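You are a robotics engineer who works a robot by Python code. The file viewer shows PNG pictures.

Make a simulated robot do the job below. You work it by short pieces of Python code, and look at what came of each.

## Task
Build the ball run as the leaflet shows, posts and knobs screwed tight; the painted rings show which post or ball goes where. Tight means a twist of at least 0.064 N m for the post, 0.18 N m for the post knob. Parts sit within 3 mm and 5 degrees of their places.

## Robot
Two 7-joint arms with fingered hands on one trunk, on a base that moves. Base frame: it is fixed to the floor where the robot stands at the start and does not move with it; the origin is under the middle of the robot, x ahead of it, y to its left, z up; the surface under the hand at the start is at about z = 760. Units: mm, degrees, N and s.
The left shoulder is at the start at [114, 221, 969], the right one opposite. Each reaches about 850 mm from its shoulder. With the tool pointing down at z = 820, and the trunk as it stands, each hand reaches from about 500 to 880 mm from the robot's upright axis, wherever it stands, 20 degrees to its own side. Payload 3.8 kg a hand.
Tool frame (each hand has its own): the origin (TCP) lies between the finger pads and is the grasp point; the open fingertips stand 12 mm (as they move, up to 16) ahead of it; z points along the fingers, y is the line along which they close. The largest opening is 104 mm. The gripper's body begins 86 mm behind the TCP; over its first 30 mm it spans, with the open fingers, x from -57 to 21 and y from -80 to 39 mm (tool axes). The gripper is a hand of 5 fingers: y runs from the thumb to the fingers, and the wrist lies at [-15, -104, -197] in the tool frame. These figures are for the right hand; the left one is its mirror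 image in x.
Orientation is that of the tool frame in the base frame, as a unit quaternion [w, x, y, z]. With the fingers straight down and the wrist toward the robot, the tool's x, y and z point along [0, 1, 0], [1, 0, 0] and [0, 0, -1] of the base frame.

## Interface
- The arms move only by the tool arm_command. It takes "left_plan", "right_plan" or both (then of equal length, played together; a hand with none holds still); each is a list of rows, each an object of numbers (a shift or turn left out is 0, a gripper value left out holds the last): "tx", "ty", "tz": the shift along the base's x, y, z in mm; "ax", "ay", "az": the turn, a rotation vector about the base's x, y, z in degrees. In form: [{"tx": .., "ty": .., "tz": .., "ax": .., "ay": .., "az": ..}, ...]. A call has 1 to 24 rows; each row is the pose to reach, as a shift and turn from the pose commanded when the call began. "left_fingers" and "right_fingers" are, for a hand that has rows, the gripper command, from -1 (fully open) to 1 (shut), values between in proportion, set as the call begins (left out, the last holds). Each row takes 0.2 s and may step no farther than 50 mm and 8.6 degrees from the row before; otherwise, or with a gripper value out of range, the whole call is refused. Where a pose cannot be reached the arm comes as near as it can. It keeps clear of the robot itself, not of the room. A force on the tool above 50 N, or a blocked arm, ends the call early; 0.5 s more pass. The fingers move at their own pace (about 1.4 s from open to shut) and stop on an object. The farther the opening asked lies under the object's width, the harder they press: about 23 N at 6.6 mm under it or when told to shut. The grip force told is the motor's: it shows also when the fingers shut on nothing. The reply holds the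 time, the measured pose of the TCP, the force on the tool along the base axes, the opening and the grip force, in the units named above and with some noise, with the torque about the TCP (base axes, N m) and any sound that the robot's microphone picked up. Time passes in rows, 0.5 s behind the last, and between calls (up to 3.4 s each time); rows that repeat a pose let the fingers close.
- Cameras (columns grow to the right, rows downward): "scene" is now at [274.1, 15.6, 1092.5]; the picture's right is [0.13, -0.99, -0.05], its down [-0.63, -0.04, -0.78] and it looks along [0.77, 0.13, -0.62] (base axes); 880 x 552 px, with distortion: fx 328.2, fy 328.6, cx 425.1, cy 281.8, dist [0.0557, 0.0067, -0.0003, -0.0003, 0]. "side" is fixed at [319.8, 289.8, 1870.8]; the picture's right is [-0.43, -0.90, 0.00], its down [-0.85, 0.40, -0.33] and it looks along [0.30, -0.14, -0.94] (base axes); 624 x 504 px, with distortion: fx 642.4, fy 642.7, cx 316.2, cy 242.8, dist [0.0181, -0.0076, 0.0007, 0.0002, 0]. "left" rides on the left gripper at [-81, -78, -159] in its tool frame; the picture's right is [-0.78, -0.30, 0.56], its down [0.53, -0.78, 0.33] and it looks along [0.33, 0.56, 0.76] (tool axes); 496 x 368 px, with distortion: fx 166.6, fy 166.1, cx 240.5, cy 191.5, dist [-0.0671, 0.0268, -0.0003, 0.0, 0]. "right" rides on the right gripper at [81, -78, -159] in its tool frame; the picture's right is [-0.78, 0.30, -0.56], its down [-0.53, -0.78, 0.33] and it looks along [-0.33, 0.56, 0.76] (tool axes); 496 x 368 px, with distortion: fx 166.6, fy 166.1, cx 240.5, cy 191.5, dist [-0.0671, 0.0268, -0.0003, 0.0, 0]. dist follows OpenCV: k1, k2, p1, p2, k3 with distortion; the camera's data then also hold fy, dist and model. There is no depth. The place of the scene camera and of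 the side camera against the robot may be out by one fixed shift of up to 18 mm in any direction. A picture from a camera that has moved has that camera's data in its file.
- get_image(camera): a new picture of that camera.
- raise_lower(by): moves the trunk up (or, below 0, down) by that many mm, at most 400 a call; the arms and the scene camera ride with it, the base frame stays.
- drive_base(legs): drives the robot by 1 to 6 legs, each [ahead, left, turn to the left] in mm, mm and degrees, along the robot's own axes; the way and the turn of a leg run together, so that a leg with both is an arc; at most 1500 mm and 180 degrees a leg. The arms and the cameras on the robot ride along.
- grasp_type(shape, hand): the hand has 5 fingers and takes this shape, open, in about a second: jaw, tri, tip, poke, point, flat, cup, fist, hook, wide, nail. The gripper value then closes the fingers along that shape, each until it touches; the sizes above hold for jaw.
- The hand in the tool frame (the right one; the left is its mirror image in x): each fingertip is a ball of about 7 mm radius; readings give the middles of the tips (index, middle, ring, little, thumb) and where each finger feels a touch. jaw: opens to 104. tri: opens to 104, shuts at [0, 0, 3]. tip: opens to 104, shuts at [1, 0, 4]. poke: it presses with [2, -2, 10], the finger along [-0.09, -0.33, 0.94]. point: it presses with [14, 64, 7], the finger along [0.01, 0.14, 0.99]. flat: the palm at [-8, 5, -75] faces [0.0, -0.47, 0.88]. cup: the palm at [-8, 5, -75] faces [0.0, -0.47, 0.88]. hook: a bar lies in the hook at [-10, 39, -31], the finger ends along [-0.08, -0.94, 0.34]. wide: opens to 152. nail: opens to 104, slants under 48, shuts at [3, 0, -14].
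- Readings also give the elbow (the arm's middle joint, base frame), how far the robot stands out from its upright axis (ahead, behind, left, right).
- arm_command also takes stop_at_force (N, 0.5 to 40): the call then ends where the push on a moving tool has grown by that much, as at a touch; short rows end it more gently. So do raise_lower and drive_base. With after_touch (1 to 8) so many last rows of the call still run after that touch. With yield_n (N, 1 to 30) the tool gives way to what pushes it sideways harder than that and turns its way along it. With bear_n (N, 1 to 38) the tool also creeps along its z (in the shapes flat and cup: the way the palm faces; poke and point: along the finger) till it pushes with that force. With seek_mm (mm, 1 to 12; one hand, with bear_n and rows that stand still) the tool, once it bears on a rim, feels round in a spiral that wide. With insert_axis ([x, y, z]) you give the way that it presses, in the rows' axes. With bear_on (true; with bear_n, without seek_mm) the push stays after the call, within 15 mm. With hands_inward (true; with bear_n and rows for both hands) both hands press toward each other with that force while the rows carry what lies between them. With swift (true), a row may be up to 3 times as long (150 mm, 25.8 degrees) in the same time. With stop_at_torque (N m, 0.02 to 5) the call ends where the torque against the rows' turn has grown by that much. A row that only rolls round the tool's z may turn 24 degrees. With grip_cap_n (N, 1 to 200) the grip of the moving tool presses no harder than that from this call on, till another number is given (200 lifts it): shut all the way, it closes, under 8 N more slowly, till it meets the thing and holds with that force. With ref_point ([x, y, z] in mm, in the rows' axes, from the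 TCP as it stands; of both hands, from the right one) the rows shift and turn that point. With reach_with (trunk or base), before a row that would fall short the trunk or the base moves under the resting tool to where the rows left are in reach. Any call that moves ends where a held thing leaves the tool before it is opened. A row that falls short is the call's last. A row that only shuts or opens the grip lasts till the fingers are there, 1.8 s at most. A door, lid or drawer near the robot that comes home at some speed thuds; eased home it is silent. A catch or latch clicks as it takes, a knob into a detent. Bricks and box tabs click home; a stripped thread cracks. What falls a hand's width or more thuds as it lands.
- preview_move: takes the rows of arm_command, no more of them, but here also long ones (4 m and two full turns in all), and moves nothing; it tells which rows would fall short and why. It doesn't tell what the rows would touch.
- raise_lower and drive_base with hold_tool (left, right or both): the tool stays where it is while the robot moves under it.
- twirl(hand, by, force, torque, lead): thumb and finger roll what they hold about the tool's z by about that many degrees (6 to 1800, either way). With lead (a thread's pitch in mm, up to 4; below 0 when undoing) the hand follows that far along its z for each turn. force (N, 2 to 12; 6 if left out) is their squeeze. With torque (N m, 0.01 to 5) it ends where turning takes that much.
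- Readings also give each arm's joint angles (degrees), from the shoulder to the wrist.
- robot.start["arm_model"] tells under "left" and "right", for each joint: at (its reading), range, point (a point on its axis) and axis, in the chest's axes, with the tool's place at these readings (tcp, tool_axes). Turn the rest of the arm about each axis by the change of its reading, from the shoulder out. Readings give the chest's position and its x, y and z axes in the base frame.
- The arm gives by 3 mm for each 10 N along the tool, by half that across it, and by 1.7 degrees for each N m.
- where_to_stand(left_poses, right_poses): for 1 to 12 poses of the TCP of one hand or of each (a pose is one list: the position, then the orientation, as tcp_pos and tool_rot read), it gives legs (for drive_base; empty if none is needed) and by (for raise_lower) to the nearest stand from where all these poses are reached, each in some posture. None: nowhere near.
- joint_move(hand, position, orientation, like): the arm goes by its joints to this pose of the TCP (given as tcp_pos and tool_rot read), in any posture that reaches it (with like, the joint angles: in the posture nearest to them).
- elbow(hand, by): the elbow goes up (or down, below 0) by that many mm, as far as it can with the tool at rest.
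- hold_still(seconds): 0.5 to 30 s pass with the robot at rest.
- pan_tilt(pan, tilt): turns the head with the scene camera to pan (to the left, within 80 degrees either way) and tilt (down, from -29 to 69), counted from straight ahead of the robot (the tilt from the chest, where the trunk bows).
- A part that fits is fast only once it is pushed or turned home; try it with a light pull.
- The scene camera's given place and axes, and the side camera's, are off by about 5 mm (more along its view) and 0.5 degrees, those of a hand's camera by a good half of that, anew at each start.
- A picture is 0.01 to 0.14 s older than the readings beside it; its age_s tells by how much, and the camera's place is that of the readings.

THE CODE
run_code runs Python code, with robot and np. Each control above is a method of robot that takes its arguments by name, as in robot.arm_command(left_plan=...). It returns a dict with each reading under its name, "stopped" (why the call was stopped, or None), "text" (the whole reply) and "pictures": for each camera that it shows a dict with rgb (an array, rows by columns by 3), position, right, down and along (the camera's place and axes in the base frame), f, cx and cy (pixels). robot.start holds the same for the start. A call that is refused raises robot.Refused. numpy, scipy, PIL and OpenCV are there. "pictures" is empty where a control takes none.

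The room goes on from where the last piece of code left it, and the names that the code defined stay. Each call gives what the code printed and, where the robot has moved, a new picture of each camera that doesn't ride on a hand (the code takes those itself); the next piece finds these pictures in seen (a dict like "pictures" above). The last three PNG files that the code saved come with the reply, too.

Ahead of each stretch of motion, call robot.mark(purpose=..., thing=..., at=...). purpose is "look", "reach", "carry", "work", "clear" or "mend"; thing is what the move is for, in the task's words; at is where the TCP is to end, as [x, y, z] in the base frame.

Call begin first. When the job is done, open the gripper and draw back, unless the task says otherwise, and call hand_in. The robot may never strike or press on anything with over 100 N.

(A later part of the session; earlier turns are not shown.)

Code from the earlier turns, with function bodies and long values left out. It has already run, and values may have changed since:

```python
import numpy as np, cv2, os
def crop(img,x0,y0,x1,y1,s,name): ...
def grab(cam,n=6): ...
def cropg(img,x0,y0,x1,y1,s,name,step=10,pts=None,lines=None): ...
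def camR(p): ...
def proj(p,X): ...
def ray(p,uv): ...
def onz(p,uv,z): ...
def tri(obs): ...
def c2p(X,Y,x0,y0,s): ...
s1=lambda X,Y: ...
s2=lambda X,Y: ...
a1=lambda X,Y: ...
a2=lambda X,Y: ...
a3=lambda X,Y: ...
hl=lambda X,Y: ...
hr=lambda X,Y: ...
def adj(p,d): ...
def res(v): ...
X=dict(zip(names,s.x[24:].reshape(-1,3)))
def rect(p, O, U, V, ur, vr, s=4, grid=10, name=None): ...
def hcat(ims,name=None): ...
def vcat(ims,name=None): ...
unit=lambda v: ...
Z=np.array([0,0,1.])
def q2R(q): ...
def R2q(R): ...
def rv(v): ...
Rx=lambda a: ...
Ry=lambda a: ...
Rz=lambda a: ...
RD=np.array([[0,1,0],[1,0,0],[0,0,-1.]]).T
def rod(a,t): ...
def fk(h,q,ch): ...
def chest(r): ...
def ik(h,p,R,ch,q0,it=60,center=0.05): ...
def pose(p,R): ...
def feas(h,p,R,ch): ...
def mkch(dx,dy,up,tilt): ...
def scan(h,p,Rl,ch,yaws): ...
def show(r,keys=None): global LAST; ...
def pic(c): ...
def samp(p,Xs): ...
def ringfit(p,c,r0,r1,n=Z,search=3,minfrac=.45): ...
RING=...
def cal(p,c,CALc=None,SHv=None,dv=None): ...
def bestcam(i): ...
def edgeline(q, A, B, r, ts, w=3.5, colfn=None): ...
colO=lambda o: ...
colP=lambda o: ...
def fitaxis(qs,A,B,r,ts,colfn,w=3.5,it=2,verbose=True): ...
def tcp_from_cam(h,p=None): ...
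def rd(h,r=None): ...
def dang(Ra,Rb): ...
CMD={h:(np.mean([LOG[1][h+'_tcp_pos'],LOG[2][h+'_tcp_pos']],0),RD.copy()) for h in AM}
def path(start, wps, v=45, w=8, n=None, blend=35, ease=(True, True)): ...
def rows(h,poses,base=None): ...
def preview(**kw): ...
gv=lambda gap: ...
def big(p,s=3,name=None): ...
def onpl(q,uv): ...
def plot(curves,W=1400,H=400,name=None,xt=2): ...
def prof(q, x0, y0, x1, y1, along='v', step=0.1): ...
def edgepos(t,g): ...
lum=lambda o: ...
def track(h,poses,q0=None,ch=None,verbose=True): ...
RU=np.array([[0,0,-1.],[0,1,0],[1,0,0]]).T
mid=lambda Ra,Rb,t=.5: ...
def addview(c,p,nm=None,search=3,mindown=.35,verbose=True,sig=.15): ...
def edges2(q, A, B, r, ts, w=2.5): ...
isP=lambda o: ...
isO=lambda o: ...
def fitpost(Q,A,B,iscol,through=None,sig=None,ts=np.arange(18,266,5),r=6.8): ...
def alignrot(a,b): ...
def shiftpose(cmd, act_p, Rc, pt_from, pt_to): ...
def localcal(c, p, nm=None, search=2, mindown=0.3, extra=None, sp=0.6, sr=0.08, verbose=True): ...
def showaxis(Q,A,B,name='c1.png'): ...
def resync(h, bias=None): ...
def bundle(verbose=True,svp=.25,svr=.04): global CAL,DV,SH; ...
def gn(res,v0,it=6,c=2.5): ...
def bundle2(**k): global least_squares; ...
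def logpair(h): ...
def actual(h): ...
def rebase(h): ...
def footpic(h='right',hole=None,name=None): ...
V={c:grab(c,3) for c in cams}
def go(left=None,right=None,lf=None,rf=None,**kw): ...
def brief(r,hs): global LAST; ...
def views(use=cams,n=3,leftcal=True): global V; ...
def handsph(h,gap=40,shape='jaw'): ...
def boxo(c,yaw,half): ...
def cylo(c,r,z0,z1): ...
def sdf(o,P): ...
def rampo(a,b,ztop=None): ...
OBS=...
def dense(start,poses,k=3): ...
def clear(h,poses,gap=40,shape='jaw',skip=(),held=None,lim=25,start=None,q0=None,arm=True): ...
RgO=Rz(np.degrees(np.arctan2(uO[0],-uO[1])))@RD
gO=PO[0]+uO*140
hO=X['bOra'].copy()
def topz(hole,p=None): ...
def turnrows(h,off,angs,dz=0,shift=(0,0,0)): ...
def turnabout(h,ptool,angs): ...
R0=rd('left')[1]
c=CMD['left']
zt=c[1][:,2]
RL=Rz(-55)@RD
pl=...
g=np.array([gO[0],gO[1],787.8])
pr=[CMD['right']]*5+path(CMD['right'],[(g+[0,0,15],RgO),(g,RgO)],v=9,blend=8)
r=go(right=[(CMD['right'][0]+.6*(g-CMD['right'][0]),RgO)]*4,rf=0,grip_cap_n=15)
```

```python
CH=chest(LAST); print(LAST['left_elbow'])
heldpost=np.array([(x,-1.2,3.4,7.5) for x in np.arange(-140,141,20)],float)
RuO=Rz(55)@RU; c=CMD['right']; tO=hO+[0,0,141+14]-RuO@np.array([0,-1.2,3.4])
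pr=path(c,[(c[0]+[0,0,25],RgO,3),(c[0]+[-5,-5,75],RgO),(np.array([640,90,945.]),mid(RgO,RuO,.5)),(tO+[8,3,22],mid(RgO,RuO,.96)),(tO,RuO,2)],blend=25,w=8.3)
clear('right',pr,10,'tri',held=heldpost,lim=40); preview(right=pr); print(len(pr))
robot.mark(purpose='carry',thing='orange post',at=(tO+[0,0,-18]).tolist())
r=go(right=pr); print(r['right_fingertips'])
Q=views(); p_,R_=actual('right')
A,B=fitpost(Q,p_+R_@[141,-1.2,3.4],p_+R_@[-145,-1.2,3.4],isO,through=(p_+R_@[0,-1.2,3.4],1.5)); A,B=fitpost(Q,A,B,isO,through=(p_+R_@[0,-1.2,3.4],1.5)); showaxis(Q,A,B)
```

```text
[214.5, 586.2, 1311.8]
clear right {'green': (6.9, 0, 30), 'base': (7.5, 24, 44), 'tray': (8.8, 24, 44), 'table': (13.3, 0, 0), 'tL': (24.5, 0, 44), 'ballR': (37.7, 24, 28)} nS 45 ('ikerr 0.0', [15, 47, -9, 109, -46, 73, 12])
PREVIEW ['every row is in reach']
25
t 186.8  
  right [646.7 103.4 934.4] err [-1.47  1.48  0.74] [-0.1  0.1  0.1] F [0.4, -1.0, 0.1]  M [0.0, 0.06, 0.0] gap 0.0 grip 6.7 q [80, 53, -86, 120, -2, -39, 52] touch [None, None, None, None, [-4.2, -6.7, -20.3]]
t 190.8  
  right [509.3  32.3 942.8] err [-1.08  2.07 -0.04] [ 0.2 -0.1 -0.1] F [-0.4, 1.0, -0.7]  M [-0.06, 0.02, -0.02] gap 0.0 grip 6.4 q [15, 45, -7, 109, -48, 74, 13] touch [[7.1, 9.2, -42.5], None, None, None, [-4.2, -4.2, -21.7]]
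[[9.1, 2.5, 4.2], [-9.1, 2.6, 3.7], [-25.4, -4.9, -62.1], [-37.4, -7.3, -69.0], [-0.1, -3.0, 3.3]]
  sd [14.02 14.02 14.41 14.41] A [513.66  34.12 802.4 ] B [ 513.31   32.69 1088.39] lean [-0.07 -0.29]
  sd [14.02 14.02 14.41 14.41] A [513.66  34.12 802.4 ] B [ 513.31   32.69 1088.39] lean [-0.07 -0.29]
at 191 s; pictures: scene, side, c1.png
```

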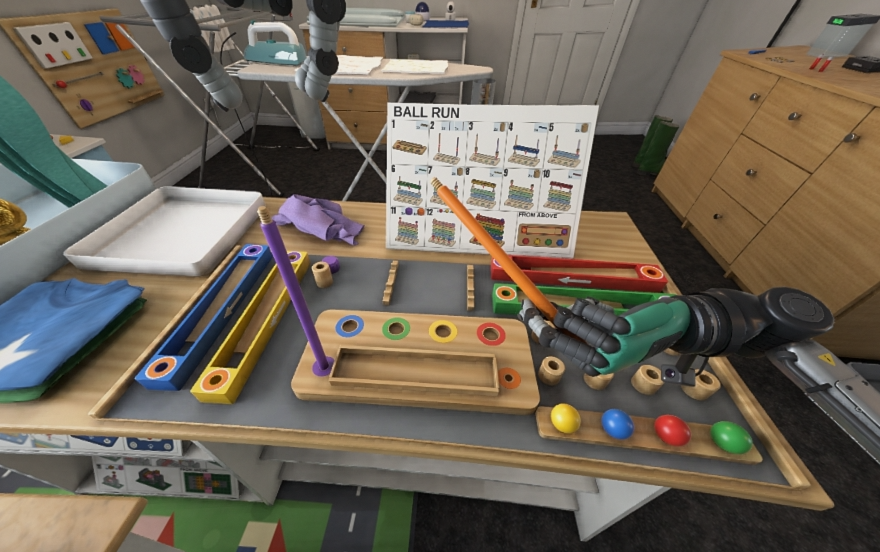

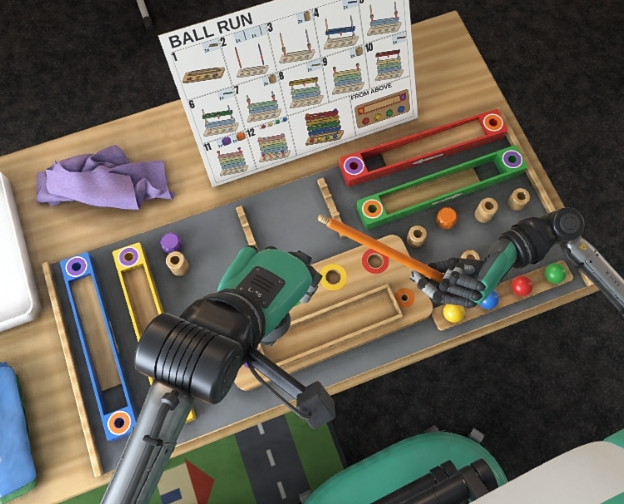

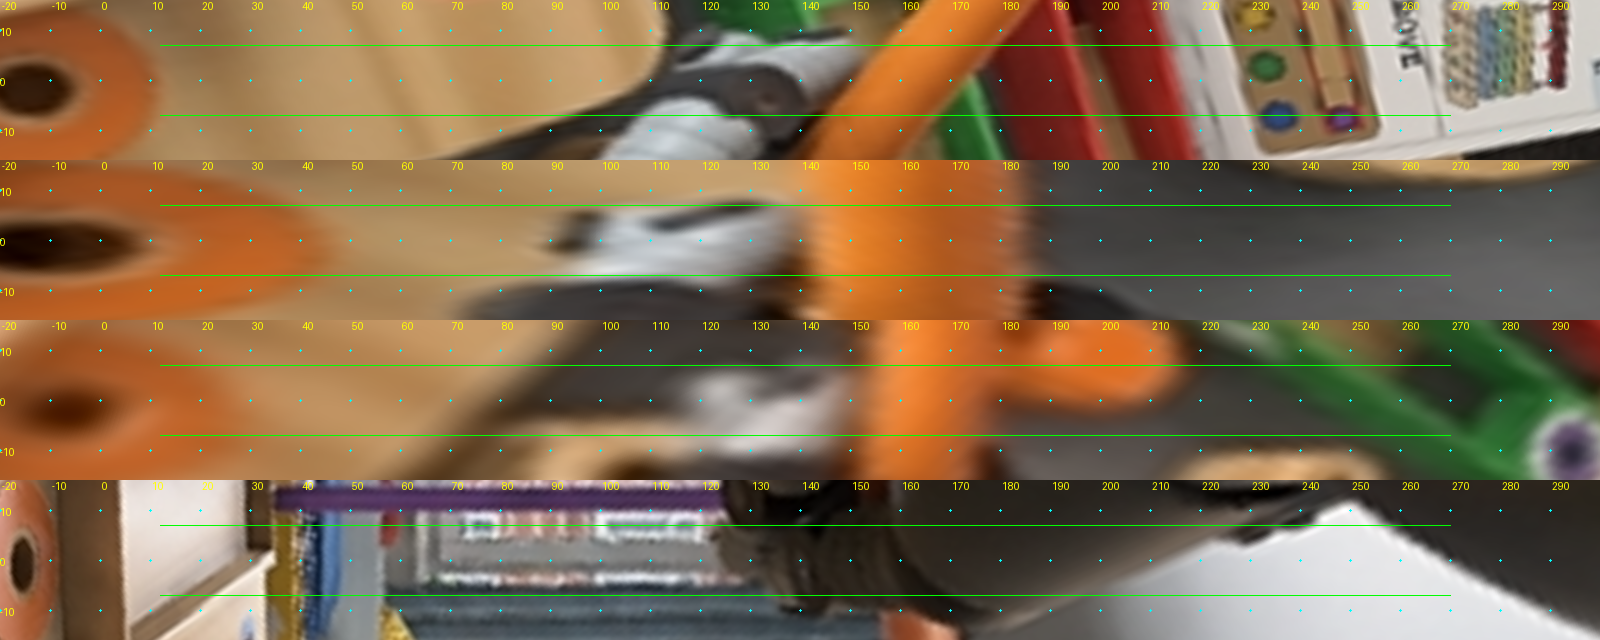

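```python
T=tri([(Q['scene'],(435,179.5)),(Q['side'],(319,217))]); print(T)
def plane(q,a,b):
    n=unit(np.cross(ray(q,a)[0],ray(q,b)[0])); return n
u=unit(np.cross(plane(Q['scene'],(435,179.5),(540,303)),plane(Q['side'],(319,217),(430,271)))); u*=np.sign(u[2]); print(u)
A,B=fitpost(Q,T-286*u,T,isO); A,B=fitpost(Q,A,B,isO); showaxis(Q,A,B)
print('tool',R_.T@(A-p_),R_.T@(B-p_))
hcat([big(V['right'],2),big(V['left'],2)],'c2.png')
hcat([cropg(V['scene']['rgb'],490,260,760,440,4,None,0),cropg(V['side']['rgb'],390,210,570,340,5,None,0)],'c3.png')
for n in ['redP','redO','grnO','grnP']:
    f=ringfit(Q['side'],X[n]+([8,0,0] if n=='redP' else 0),*RING[n],search=5); print(n,f[0]-X[n] if f else None)
```

```text
[ 618.42  145.47 1048.34]
[0.54 0.65 0.54]
  scene 28 t 98.0 258.0 res [-0.3  -0.18 -0.08] r 7.12
  side 31 t 78.0 263.0 res [-0.11  0.04  0.19] r 7.14
  left 11 t 83.0 258.0 res [1.41 1.48 1.62] r 6.85
  right 29 t 28.0 263.0 res [-0.12 -0.04  0.12] r 7.27
  sd [0.84 0.67 0.6  0.48] A [448.55 -39.55 910.23] B [ 616.35  146.28 1049.38] lean [33.56 37.17]
  scene 28 t 98.0 258.0 res [-0.31 -0.18 -0.08] r 7.11
  side 31 t 78.0 263.0 res [-0.12  0.03  0.18] r 7.14
  left 12 t 83.0 258.0 res [1.39 1.5  1.6 ] r 6.8
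  right 29 t 28.0 263.0 res [-0.12 -0.04  0.14] r 7.27
  sd [0.85 0.68 0.61 0.48] A [448.57 -39.57 910.23] B [ 616.34  146.29 1049.38] lean [33.56 37.18]
tool [ 32.72   9.77 -93.81] [-105.29  -20.08  155.42]
redP [ 9.07 -1.73  0.  ]
redO [-0.21 -0.61  0.  ]
grnO [-0.09 -0.09  0.  ]
grnP [0.04 0.21 0.  ]
at 191 s; pictures: c1.png, c2.png, c3.png
```

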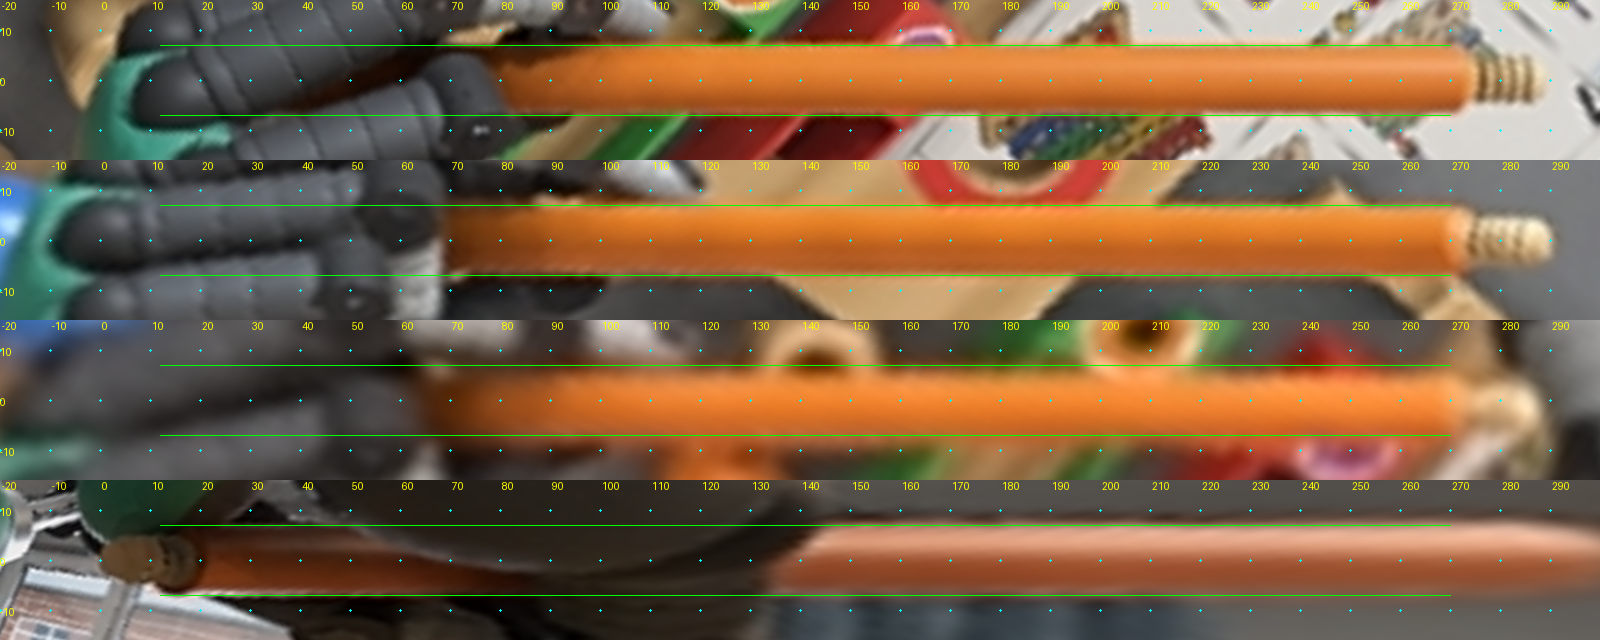

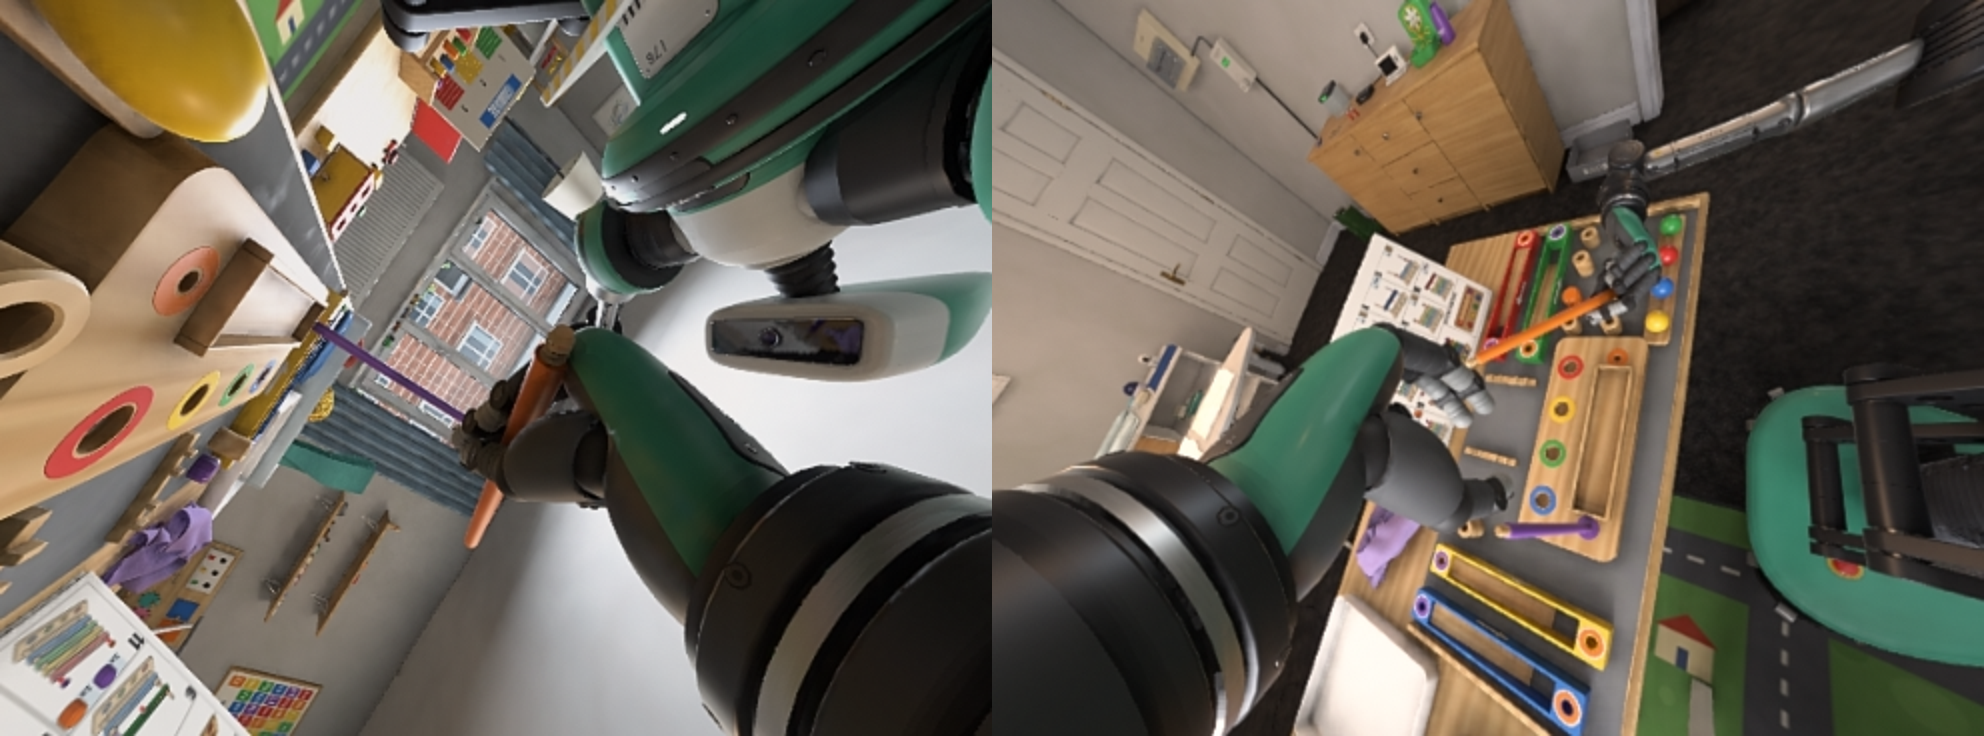

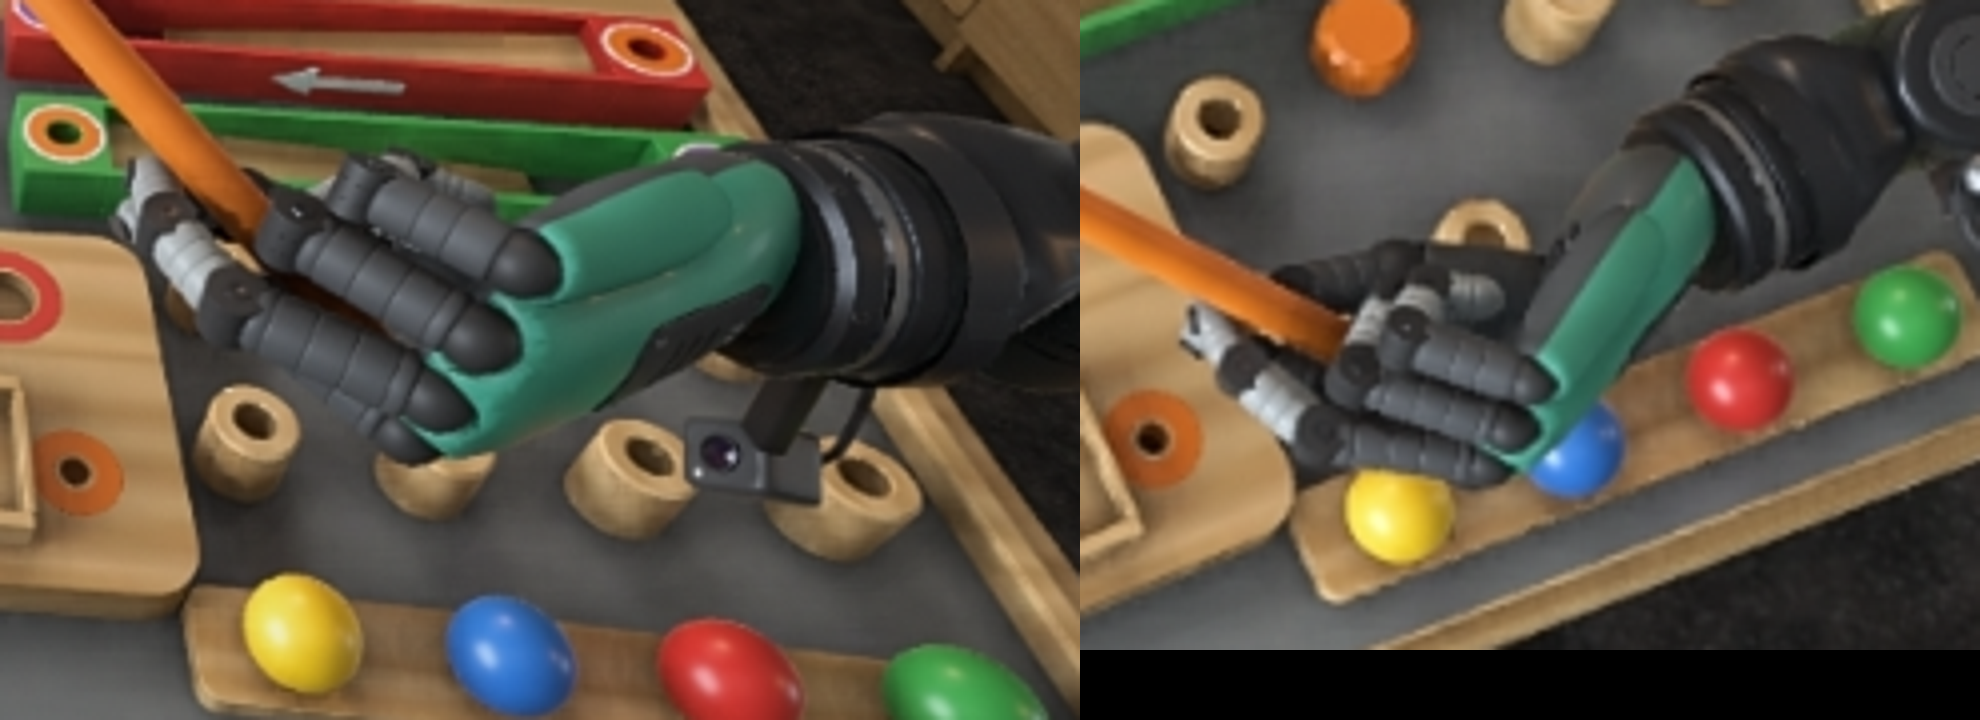

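```python
X['redP']=X['redP']+[9.07,-1.73,0]; X['redO']=X['redO']+[-.21,-.61,0]; OBS['red']=rampo(X['redP'],X['redO'])
u=unit(B-A); PA,PB=A.copy(),B.copy(); G=A+u*192
def Rxz(x,z):
    x=unit(x); z=unit(np.array(z,float)-x*(np.array(z,float)@x)); return np.array([x,np.cross(z,x),z]).T
z0=unit(np.cross(u,Z)); CH=chest(LAST)
for roll in range(-60,61,15):
    R=Rxz(-u,rod(u,np.radians(roll))@z0); b=feas('left',G,R,CH); print(roll,R[:,2],R[:,1],None if b is None else (round(b[0]),b[1].round(),b[2][5].round()))
print('final',scan('left',[513,32,980],RU,CH,range(-135,-14,15)))
print('low',scan('left',[513,32,900],RU,CH,range(-135,-14,15)))
print('R top',scan('right',[513,32,1045],RD,CH,range(-30,121,30)))
```

```text
-60 [ 0.09 -0.65  0.76] [ 0.81 -0.4  -0.44] (37, array([ 44.,  36., -65., 107.,  65.,  22., 129.]), array([450., 245., 893.]))
-45 [ 0.29 -0.73  0.62] [ 0.76 -0.22 -0.62] (20, array([ 19.,  21., -38., 119.,  23., -14., 152.]), array([415., 242., 939.]))
-30 [ 0.48 -0.76  0.44] [ 0.65 -0.02 -0.76] (17, array([ 14.,  11., -33., 127.,  11., -40., 153.]), array([389., 228., 989.]))
-15 [ 0.63 -0.74  0.23] [ 0.51  0.17 -0.84] (13, array([ 17.,   2., -35., 131.,  -2., -65., 157.]), array([ 374.,  203., 1040.]))
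0 [ 0.74 -0.67  0.  ] [ 0.33  0.36 -0.87] (11, array([ 26.,  -4., -40., 129., -11., -88., 161.]), array([ 372.,  170., 1088.]))
15 [ 0.8  -0.55 -0.23] [ 0.12  0.52 -0.84] (8, array([  35.,  -12.,  -41.,  122.,  -18., -107.,  161.]), array([ 381.,  130., 1129.]))
30 [ 0.81 -0.4  -0.44] [-0.09  0.65 -0.76] None
45 [ 0.76 -0.22 -0.62] [-0.29  0.73 -0.62] None
60 [ 0.65 -0.02 -0.76] [-0.48  0.76 -0.44] None
final -135:34 -120:43 -105:31 -90:22 -75:16 -60:10 -45:9 -30:10 -15:10
low -135:33 -120:39 -105:40 -90:31 -75:13 -60:27 -45:12 -30:7 -15:4
R top -30:8 0:16 30:18 60:26 90:27 120:12
at 191 s; pictures: none, as the robot has not moved
```

```python
Rg=Rxz(-u,rod(u,np.radians(-25))@z0); zt=Rg[:,2]
def capo(a,b,r): return ('cap',np.array(a,float),np.array(b,float),r)
_sdf=sdf
def sdf(o,P):
    if o[0]=='cap':
        d=o[2]-o[1]; t_=np.clip((P-o[1])@d/(d@d),0,1); return np.linalg.norm(P-o[1]-t_[:,None]*d,axis=1)-o[3]
    if o[0]=='sph': return (np.linalg.norm(P[:,None,:]-o[1][None],axis=2)-o[2][None]).min(1)
    return _sdf(o,P)
def handobs(h,gap,shape,pose_=None):
    p,R=pose_ or CMD[h]; S=handsph(h,gap,shape); return ('sph',S[:,:3]@R.T+p,S[:,3])
rebase('left'); rebase('right')
OBS['postO']=capo(PA,PB,7); OBS['rhand']=handobs('right',0,'tri')
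c=CMD['left']
pl=path(c,[(np.array([480,200,1085.]),mid(c[1],Rg,.5)),(G-zt*70,mid(c[1],Rg,.97)),(G-zt*30,Rg,1.5)],w=8.3,blend=25)
tr=clear('left',pl+[(G,Rg)],40,'jaw',lim=60); preview(left=pl+[(G,Rg)]); print(len(pl)); print([t_[0].round().astype(int).tolist() for t_ in tr[::3]]); print([t_[3][3].round().tolist() for t_ in tr[::3]])
```

```text
clear left {'postO': (12.5, 22, 8), 'postP': (12.8, 10, 20), 'rhand': (33.4, 22, 12)} nS 32 ('ikerr 5.5', [-65, 146, 54, 129, 163, 56, 90])
PREVIEW ['left hand would fall short: row 23 (row 23: joint 1, 2, 5 at its end (1 is at the shoulder); short by 20.0 mm and 0.0 degrees; another posture of the arm reaches the last pose; with reach_with the robot looks for a place from which the rows are in reach)']
22
[[-11, 131, 53, 109, 141, -59, -5], [-16, 124, 51, 114, 142, -51, 11], [-19, 116, 47, 122, 141, -38, 28], [-21, 109, 39, 131, 137, -23, 45], [-27, 112, 32, 137, 135, 0, 62], [-41, 122, 32, 140, 141, 27, 74], [-57, 134, 40, 138, 149, 51, 86], [-62, 145, 49, 133, 162, 59, 92]]
[[213.0, 575.0, 1306.0], [216.0, 600.0, 1273.0], [210.0, 623.0, 1236.0], [200.0, 639.0, 1205.0], [215.0, 635.0, 1202.0], [266.0, 609.0, 1206.0], [330.0, 566.0, 1180.0], [367.0, 518.0, 1177.0]]
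at 191 s; pictures: scene, side
```

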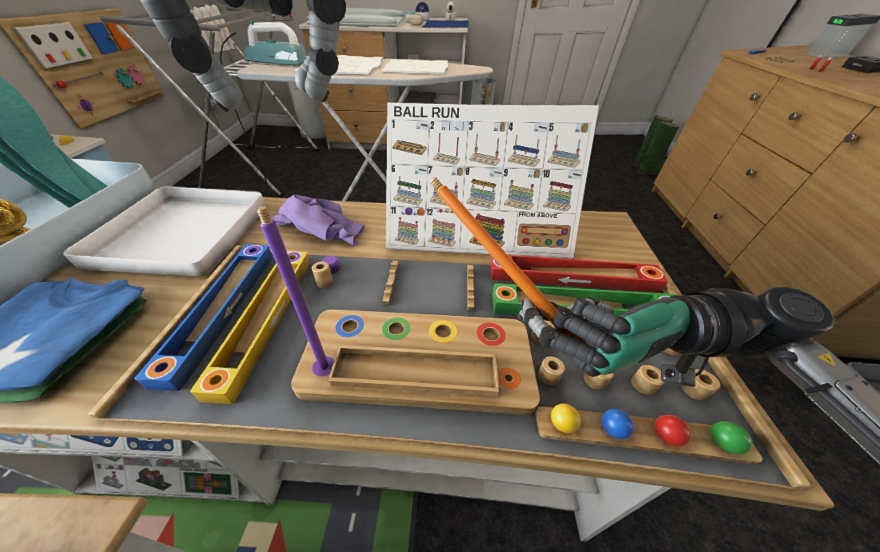

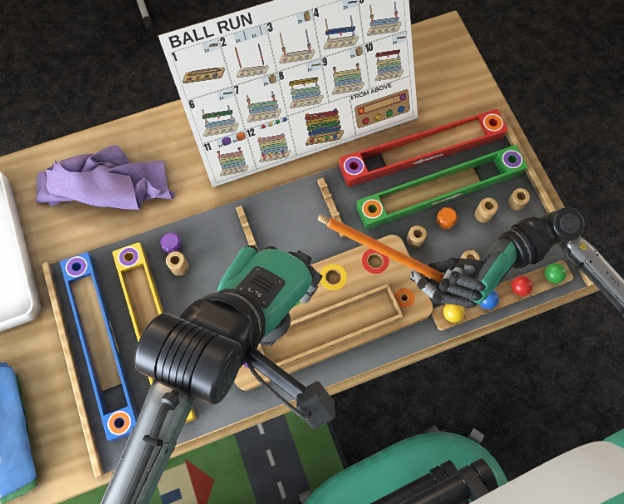

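```python
def jclear(h,q0,q1,gap=40,shape='jaw',n=25,verbose=False):
    S=handsph(h,gap,shape); res={}; ch=chest(LAST); ps=[]
    for t_ in np.linspace(0,1,n):
        q=np.array(q0)*(1-t_)+np.array(q1)*t_; p,R,pts,_=fk(h,q,ch); ps.append(p)
        P=np.vstack([S[:,:3]@R.T+p,np.linspace(pts[5],pts[3],8)[1:],np.linspace(pts[3],pts[1],5)[1:]]); rr=np.r_[S[:,3],[32,32,32,34,36,45,68],[50]*4]
        if verbose: print(round(t_,2),p.round(),R[:,2].round(1),pts[5].round(),pts[3].round())
        for nm,o in OBS.items():
            d=(sdf(o,P)-rr).min()
            if d<res.get(nm,(1e9,))[0]: res[nm]=(round(float(d)),round(t_,2))
    print('jclear',{n:v for n,v in res.items() if v[0]<80},'zmin',np.array(ps)[:,2].min().round())
q0=LAST['left_joint angles']
for f_,p in [(.0,[490,240,1170]),(.3,[490,220,1150]),(.5,[500,190,1140]),(.7,[500,170,1130])]:
    R=mid(c[1],Rg,f_); q,e,a,pts=ik('left',np.array(p,float),R,CH,[70,40,-50,120,50,-70,60]); print(f_,q.round(),e,pts[5].round()); jclear('left',q0,q)
    o=track('left',path((np.array(p,float),R),[(G-zt*70,mid(c[1],Rg,.97)),(G,Rg)]),q0=q,verbose=False); print('  then',max(t_[1] for t_ in o),o[-1][0].round())
jclear('left',q0,q,verbose=True,n=11)
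```

```text
0.0 [106.  47. -52. 109. 102. -91.  13.] 4.556346636343676e-13 [ 442.  334. 1367.]
jclear {} zmin 1161.0
  then 5.115907697472721e-13 [ 17.  11. -36. 129.   5. -48. 160.]
0.3 [ 78.  52. -32. 117. 102. -78.  49.] 3.595093471822542e-13 [ 457.  393. 1288.]
jclear {'postP': (60, np.float64(0.88))} zmin 1145.0
  then 7.279509460923746e-13 [ 12.   4. -32. 129.   7. -49. 149.]
0.5 [ 60.  52. -24. 126.  92. -64.  78.] 4.582862941503293e-13 [ 441.  390. 1222.]
jclear {'postP': (26, np.float64(0.83))} zmin 1123.0
  then 7.059806164519512e-13 [ 10.   1. -30. 129.   8. -49. 145.]
0.7 [ 41.  47. -17. 138.  69. -55. 117.] 4.696037092872503e-13 [ 396.  365. 1162.]
jclear {'postP': (-6, np.float64(0.88))} zmin 1082.0
  then 4.963638160851638e-13 [ 10.  -0. -30. 129.   8. -50. 144.]
0.0 [ 489.  248. 1177.] [-0. -0. -1.] [ 443.  342. 1374.] [ 211.  568. 1313.]
0.1 [ 503.  301. 1170.] [-0.  -0.1 -1. ] [ 437.  399. 1361.] [ 187.  600. 1287.]
0.2 [ 510.  343. 1158.] [-0.  -0.2 -1. ] [ 430.  446. 1339.] [ 168.  625. 1254.]
0.3 [ 516.  370. 1140.] [-0.  -0.4 -0.9] [ 423.  480. 1310.] [ 154.  645. 1215.]
0.4 [ 521.  381. 1119.] [-0.  -0.5 -0.9] [ 418.  501. 1277.] [ 147.  657. 1172.]
0.5 [ 526.  376. 1101.] [ 0.  -0.7 -0.8] [ 415.  508. 1244.] [ 148.  662. 1128.]
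0.6 [ 531.  356. 1087.] [ 0.1 -0.8 -0.6] [ 415.  500. 1213.] [ 157.  660. 1085.]
0.7 [ 534.  322. 1082.] [ 0.1 -0.9 -0.5] [ 415.  479. 1187.] [ 173.  650. 1044.]
0.8 [ 532.  277. 1087.] [ 0.1 -0.9 -0.3] [ 414.  447. 1170.] [ 195.  633. 1008.]
0.9 [ 521.  225. 1103.] [ 0.1 -1.  -0.2] [ 408.  408. 1162.] [222. 609. 978.]
1.0 [ 500.  170. 1130.] [ 0. -1. -0.] [ 396.  365. 1162.] [252. 578. 956.]
jclear {'postP': (-9, np.float64(0.9))} zmin 1082.0
at 191 s; pictures: none, as the robot has not moved
```

```python
robot.mark(purpose='mend',thing='orange post',at=G.tolist())
R=mid(c[1],Rg,.3); p=np.array([490,220,1160.]); q,e,a,pts=ik('left',p,R,CH,[70,40,-50,120,50,-70,60]); jclear('left',q0,q)
r=robot.joint_move(hand='left',position=p.tolist(),orientation=R2q(R),like=q.tolist()); CMD['left']=(p,R); brief(r,['left','right'])
r=robot.grasp_type(shape='jaw',hand='left'); brief(r,['left']); rebase('left'); c=CMD['left']
pl=path(c,[(np.array([490,160,1085.]),mid(c[1],Rg,.45)),(G-zt*70,mid(c[1],Rg,.97)),(G-zt*30,Rg,1.5)],w=8.3,blend=25)
tr=clear('left',pl+[(G,Rg)],40,'jaw',lim=60); preview(left=pl+[(G,Rg)]); print(len(pl))
Q=views(); A,B=fitpost(Q,PA,PB,isO)
```

```text
jclear {'postP': (69, np.float64(0.88))} zmin 1154.0
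t 195.4  
  left [ 490.9  220.7 1159. ] err [ 0.9  0.7 -1. ] [ 0.1 -0.2 -0.1] F [0.1, -0.5, 0.3]  M [0.05, 0.04, 0.02] gap 35.5 grip 0.1 q [124, 66, -85, 116, 124, -56, 39] touch 
  right [509.3  32.4 942.4] err [-1.19  1.02 -0.95] [ 0.2 -0.1 -0.1] F [0.4, -1.1, -0.1]  M [-0.01, 0.01, -0.01] gap 0.0 grip 6.5 q [15, 44, -7, 108, -48, 74, 13] touch 
t 196.3  
  left [ 490.9  220.5 1159.5] err [ 0.9  0.5 -0.5] [-0.  -0.4  0. ] F [0.4, 0.4, 1.1]  M [0.02, -0.01, 0.03] gap 101.2 grip 0.1 q [124, 66, -85, 116, 124, -56, 39] touch 
clear left {'postO': (12.5, 17, 8), 'rhand': (33.4, 17, 12), 'postP': (35.0, 5, 20)} nS 32 ('ikerr 0.0', [17, 11, -35, 129, 5, -48, 160])
PREVIEW ['every row is in reach']
17
  scene 29 t 83.0 263.0 res [-0.27 -0.18 -0.13] r 7.04
  side 26 t 108.0 263.0 res [-0.09  0.05  0.24] r 7.06
  left 17 t 73.0 258.0 res [1.45 1.68 1.86] r 6.84
  right 28 t 18.0 263.0 res [-0.14 -0.03  0.09] r 7.3
  sd [0.87 0.67 0.55 0.42] A [449.61 -40.77 910.61] B [ 612.8   149.22 1049.71] lean [32.64 38.  ]
at 196 s; pictures: scene, side
```

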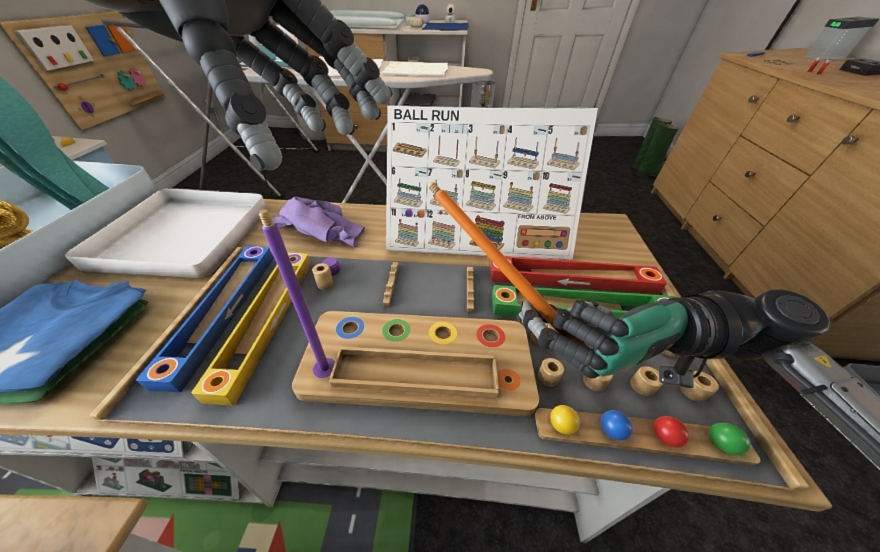

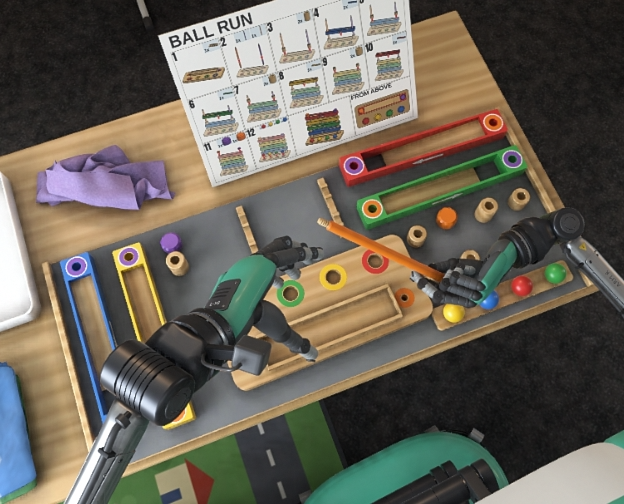

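```python
def setgrasp(A,B):
    global u,G,Rg,zt,PA,PB
    PA,PB=A.copy(),B.copy(); u=unit(B-A); G=A+u*190; Rg=Rxz(-u,rod(u,np.radians(-25))@unit(np.cross(u,Z))); zt=Rg[:,2]; OBS['postO']=capo(A,B,7)
setgrasp(A,B)
pl=path(c,[(np.array([490,160,1085.]),mid(c[1],Rg,.45)),(G-zt*70,mid(c[1],Rg,.97)),(G-zt*30,Rg,1.5)],w=8.3,blend=25)
tr=clear('left',pl,40,'jaw',lim=40)
r=go(left=pl,lf=40,grip_cap_n=200); brief(r,['right']); print(rebase('left'))
Q=views(); A,B=fitpost(Q,PA,PB,isO); A,B=fitpost(Q,A,B,isO); showaxis(Q,A,B)
p_,R_=actual('left'); print(R_.T@(A+unit(B-A)*190-p_),R_.T@unit(B-A))
```

```text
clear left {'postO': (23.0, 16, 0), 'postP': (35.1, 5, 20)} nS 32 ('ikerr 0.0', [11, 16, -35, 134, 3, -46, 163])
t 200.3  
  left [542.  107.7 991.1] err [ 0.78  0.09 -0.68] [-0.  -0.1  0.4] F [-0.2, -0.5, 0.0]  M [0.02, 0.0, 0.0] gap 39.8 grip 0.0 q [14, 19, -36, 134, 1, -46, 167] touch 
t 200.3  
  right [509.2  32.2 942.6] err [-1.29  0.82 -0.75] [ 0.2 -0.1 -0.1] F [0.7, -0.1, -0.5]  M [0.03, 0.01, 0.02] gap 0.0 grip 6.7 q [15, 44, -7, 109, -48, 74, 13] touch [None, None, None, None, [-5.0, -5.0, -22.6]]
[542.53 108.88 990.51]
  scene 29 t 83.0 263.0 res [-0.25 -0.15 -0.06] r 7.09
  side 26 t 103.0 263.0 res [0.19 0.29 0.49] r 6.98
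  left 15 t 178.0 263.0 res [-0.68 -0.55 -0.01] r 6.55
  right 25 t 28.0 263.0 res [-0.36 -0.17 -0.05] r 7.14
  sd [0.91 0.67 0.59 0.44] A [449.16 -40.37 910.58] B [ 612.96  149.07 1049.73] lean [32.76 37.89]
  scene 29 t 83.0 263.0 res [-0.25 -0.15 -0.06] r 7.09
  side 26 t 103.0 263.0 res [0.19 0.29 0.49] r 6.98
  left 15 t 178.0 263.0 res [-0.68 -0.58 -0.01] r 6.55
  right 25 t 28.0 263.0 res [-0.36 -0.17 -0.05] r 7.14
  sd [0.91 0.67 0.59 0.44] A [449.16 -40.37 910.59] B [ 612.96  149.07 1049.73] lean [32.76 37.89]
[ 1.02 -1.98 30.59] [-1.    0.    0.01]
at 200 s; pictures: scene, side, c1.png
```

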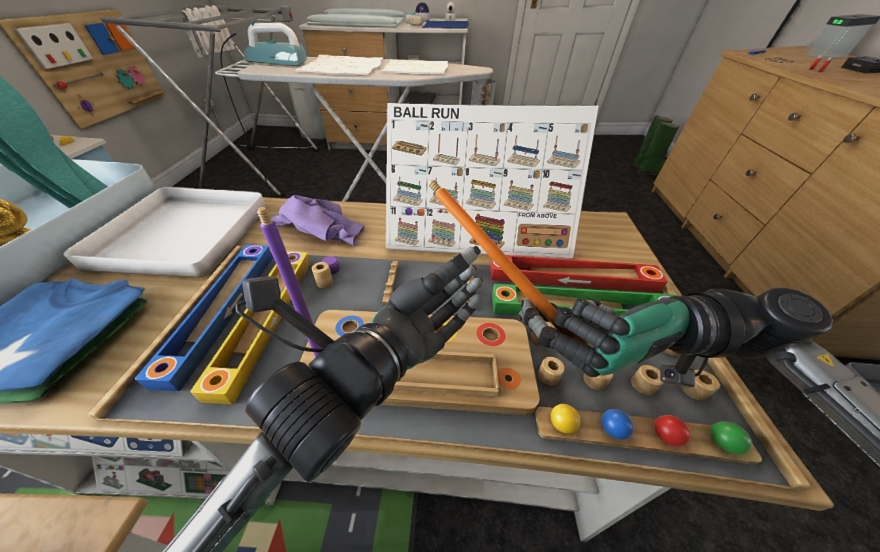

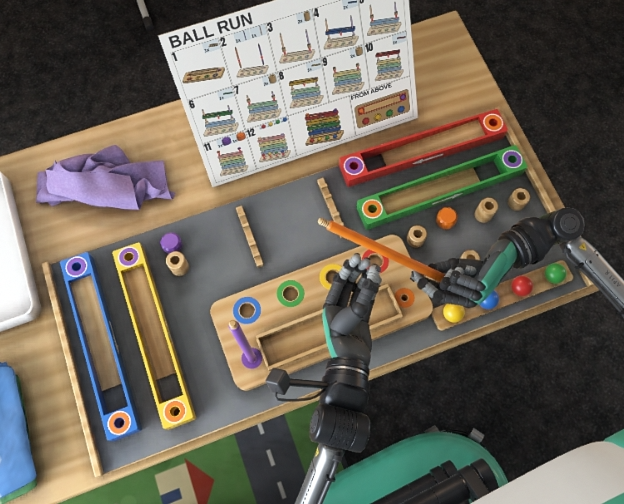

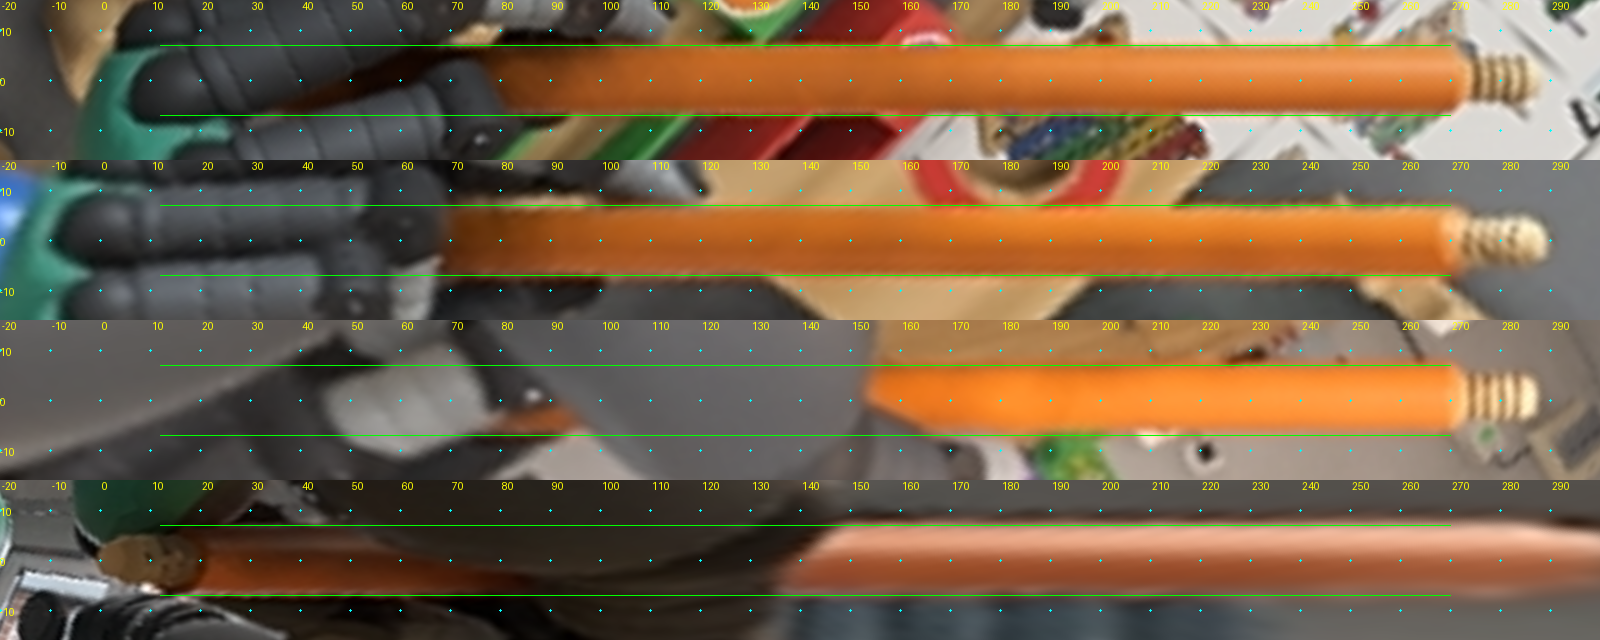

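```python
setgrasp(A,B); Rg2=Rg@Rz(3.5); tp=G-Rg2@np.array([0,-.7,1.5])
r=go(left=path(CMD['left'],[(tp,Rg2)],v=9),lf=26); print(rebase('left'),tp)
r=go(left=[(CMD['left'][0]+.5*(tp-CMD['left'][0]),Rg2)]*4,lf=7.5); print(r['left_fingertips']); brief(r,['right'])
Q=views(); A,B=fitpost(Q,PA,PB,isO); A,B=fitpost(Q,A,B,isO)
p_,R_=actual('left'); print(R_.T@(A+unit(B-A)*190-p_),R_.T@unit(B-A))
```

```text
t 201.7  
  left [ 557.2   87.4 1002.4] err [-0.21  0.95  0.62] [ 0.1 -0.2 -0.2] F [-0.2, -0.9, 0.9]  M [-0.03, 0.02, -0.02] gap 25.3 grip 0.1 q [16, 11, -37, 130, -2, -47, 162] touch 
[ 555.04   85.56 1002.39] [ 557.41   86.45 1001.78]
t 203.0  
  left [ 556.7   86.9 1002.6] err [0.47 0.89 0.52] [ 0.1 -0.3 -0.4] F [-0.5, -0.6, -0.2] [0.01, 0.17, 0.27] M [0.02, -0.02, -0.01] gap 10.3 grip 14.3 q [16, 11, -37, 130, -2, -47, 162] touch [[-7.2, 6.3, 2.6], [10.4, 6.3, 1.4], [27.5, 4.2, 0.8], None, [-0.2, -8.3, 1.5]]
[[-6.6, 10.7, 3.7], [10.3, 11.1, 3.5], [28.0, 9.1, 1.1], [41.4, 7.9, -12.6], [0.3, -13.2, 1.9]]
t 203.0  
  right [509.2  32.3 942.7] err [-1.29  0.92 -0.65] [ 0.3  0.2 -0.1] F [0.2, 0.0, 0.7] [0.06, -0.08, -0.2] M [-0.03, 0.05, -0.01] gap 0.0 grip 6.9 q [15, 45, -7, 109, -48, 74, 14] touch 
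  scene 27 t 98.0 258.0 res [-0.15 -0.05  0.03] r 6.96
  side 23 t 103.0 263.0 res [-0.06  0.07  0.2 ] r 7.1
  left 14 t 93.0 263.0 res [-0.59 -0.3  -0.12] r 6.64
  right 12 t 18.0 258.0 res [-0.65 -0.25  0.09] r 6.87
  sd [0.79 0.65 0.67 0.41] A [449.33 -41.16 911.46] B [ 612.91  150.92 1047.27] lean [32.71 38.41]
  scene 27 t 98.0 258.0 res [-0.15 -0.05  0.03] r 6.96
  side 23 t 103.0 263.0 res [-0.06  0.07  0.2 ] r 7.1
  left 14 t 93.0 263.0 res [-0.59 -0.31 -0.12] r 6.64
  right 12 t 18.0 258.0 res [-0.66 -0.24  0.09] r 6.87
  sd [0.79 0.65 0.67 0.41] A [449.33 -41.16 911.46] B [ 612.91  150.92 1047.26] lean [32.71 38.41]
[-0.96 -0.56  0.62] [-1.    0.07 -0.01]
at 203 s; pictures: scene, side
```

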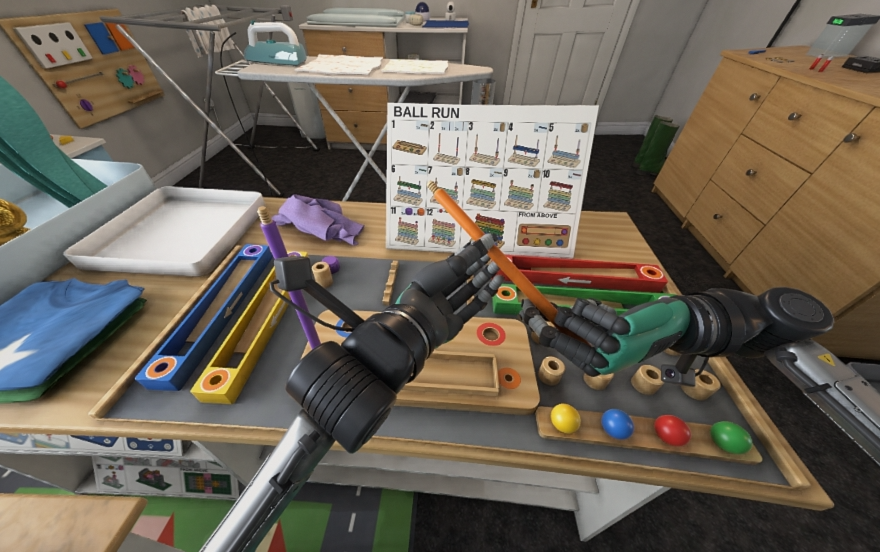

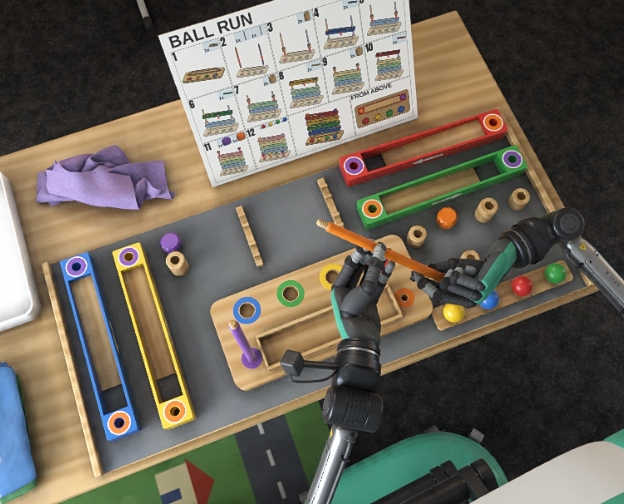

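```python
setgrasp(A,B); OBS.pop('rhand'); OBS['lhand']=handobs('left',12,'jaw')
rebase('right'); c=CMD['right']; n_=c[1]@unit([-.87,-.06,-.48]); RT=Rz(60)@RD
pr=[c]*4+path(c,[(c[0]+n_*45,c[1],2),(c[0]+n_*80+[0,-45,0],mid(c[1],RT,.1)),(np.array([500,-90,1140.]),RT)],w=8.3,blend=20)
tr=clear('right',pr[4:],56,'tri',lim=60); preview(right=pr); print(len(pr)); print([t_[0].round().astype(int).tolist() for t_ in tr[::2]])
S=handsph('right',56,'tri'); print((sdf(OBS['postO'],S[:,:3]@c[1].T+c[0])-S[:,3]).round())
```

```text
clear right {'postO': (3.4, 0, 14), 'lhand': (39.1, 0, 4), 'ballR': (41.0, 0, 28), 'ballB': (49.2, 0, 28), 'sD': (52.6, 0, 28), 'sC': (59.6, 0, 28)} nS 30 ('ikerr 0.0', [-11, 112, 48, 105, -46, 74, 153])
PREVIEW ['every row is in reach']
22
[[14, 46, -6, 110, -47, 74, 15], [10, 52, 3, 114, -41, 74, 21], [-1, 60, 19, 119, -37, 68, 37], [-9, 66, 30, 124, -39, 60, 57], [-13, 73, 39, 127, -45, 56, 81], [-15, 81, 46, 126, -50, 56, 105], [-14, 90, 50, 122, -52, 61, 125], [-12, 100, 50, 115, -51, 67, 141], [-11, 110, 49, 107, -47, 73, 151]]
[ 28.  28.  28.  16.  22.  26.  30.  23.  18.  13.  34.  31.  25.  45.  -1.  21.  18.  34.  35.  49.  25.  26.  27.  30.  31.  51.  75. 102.  90. 106.]
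at 203 s; pictures: scene, side
```

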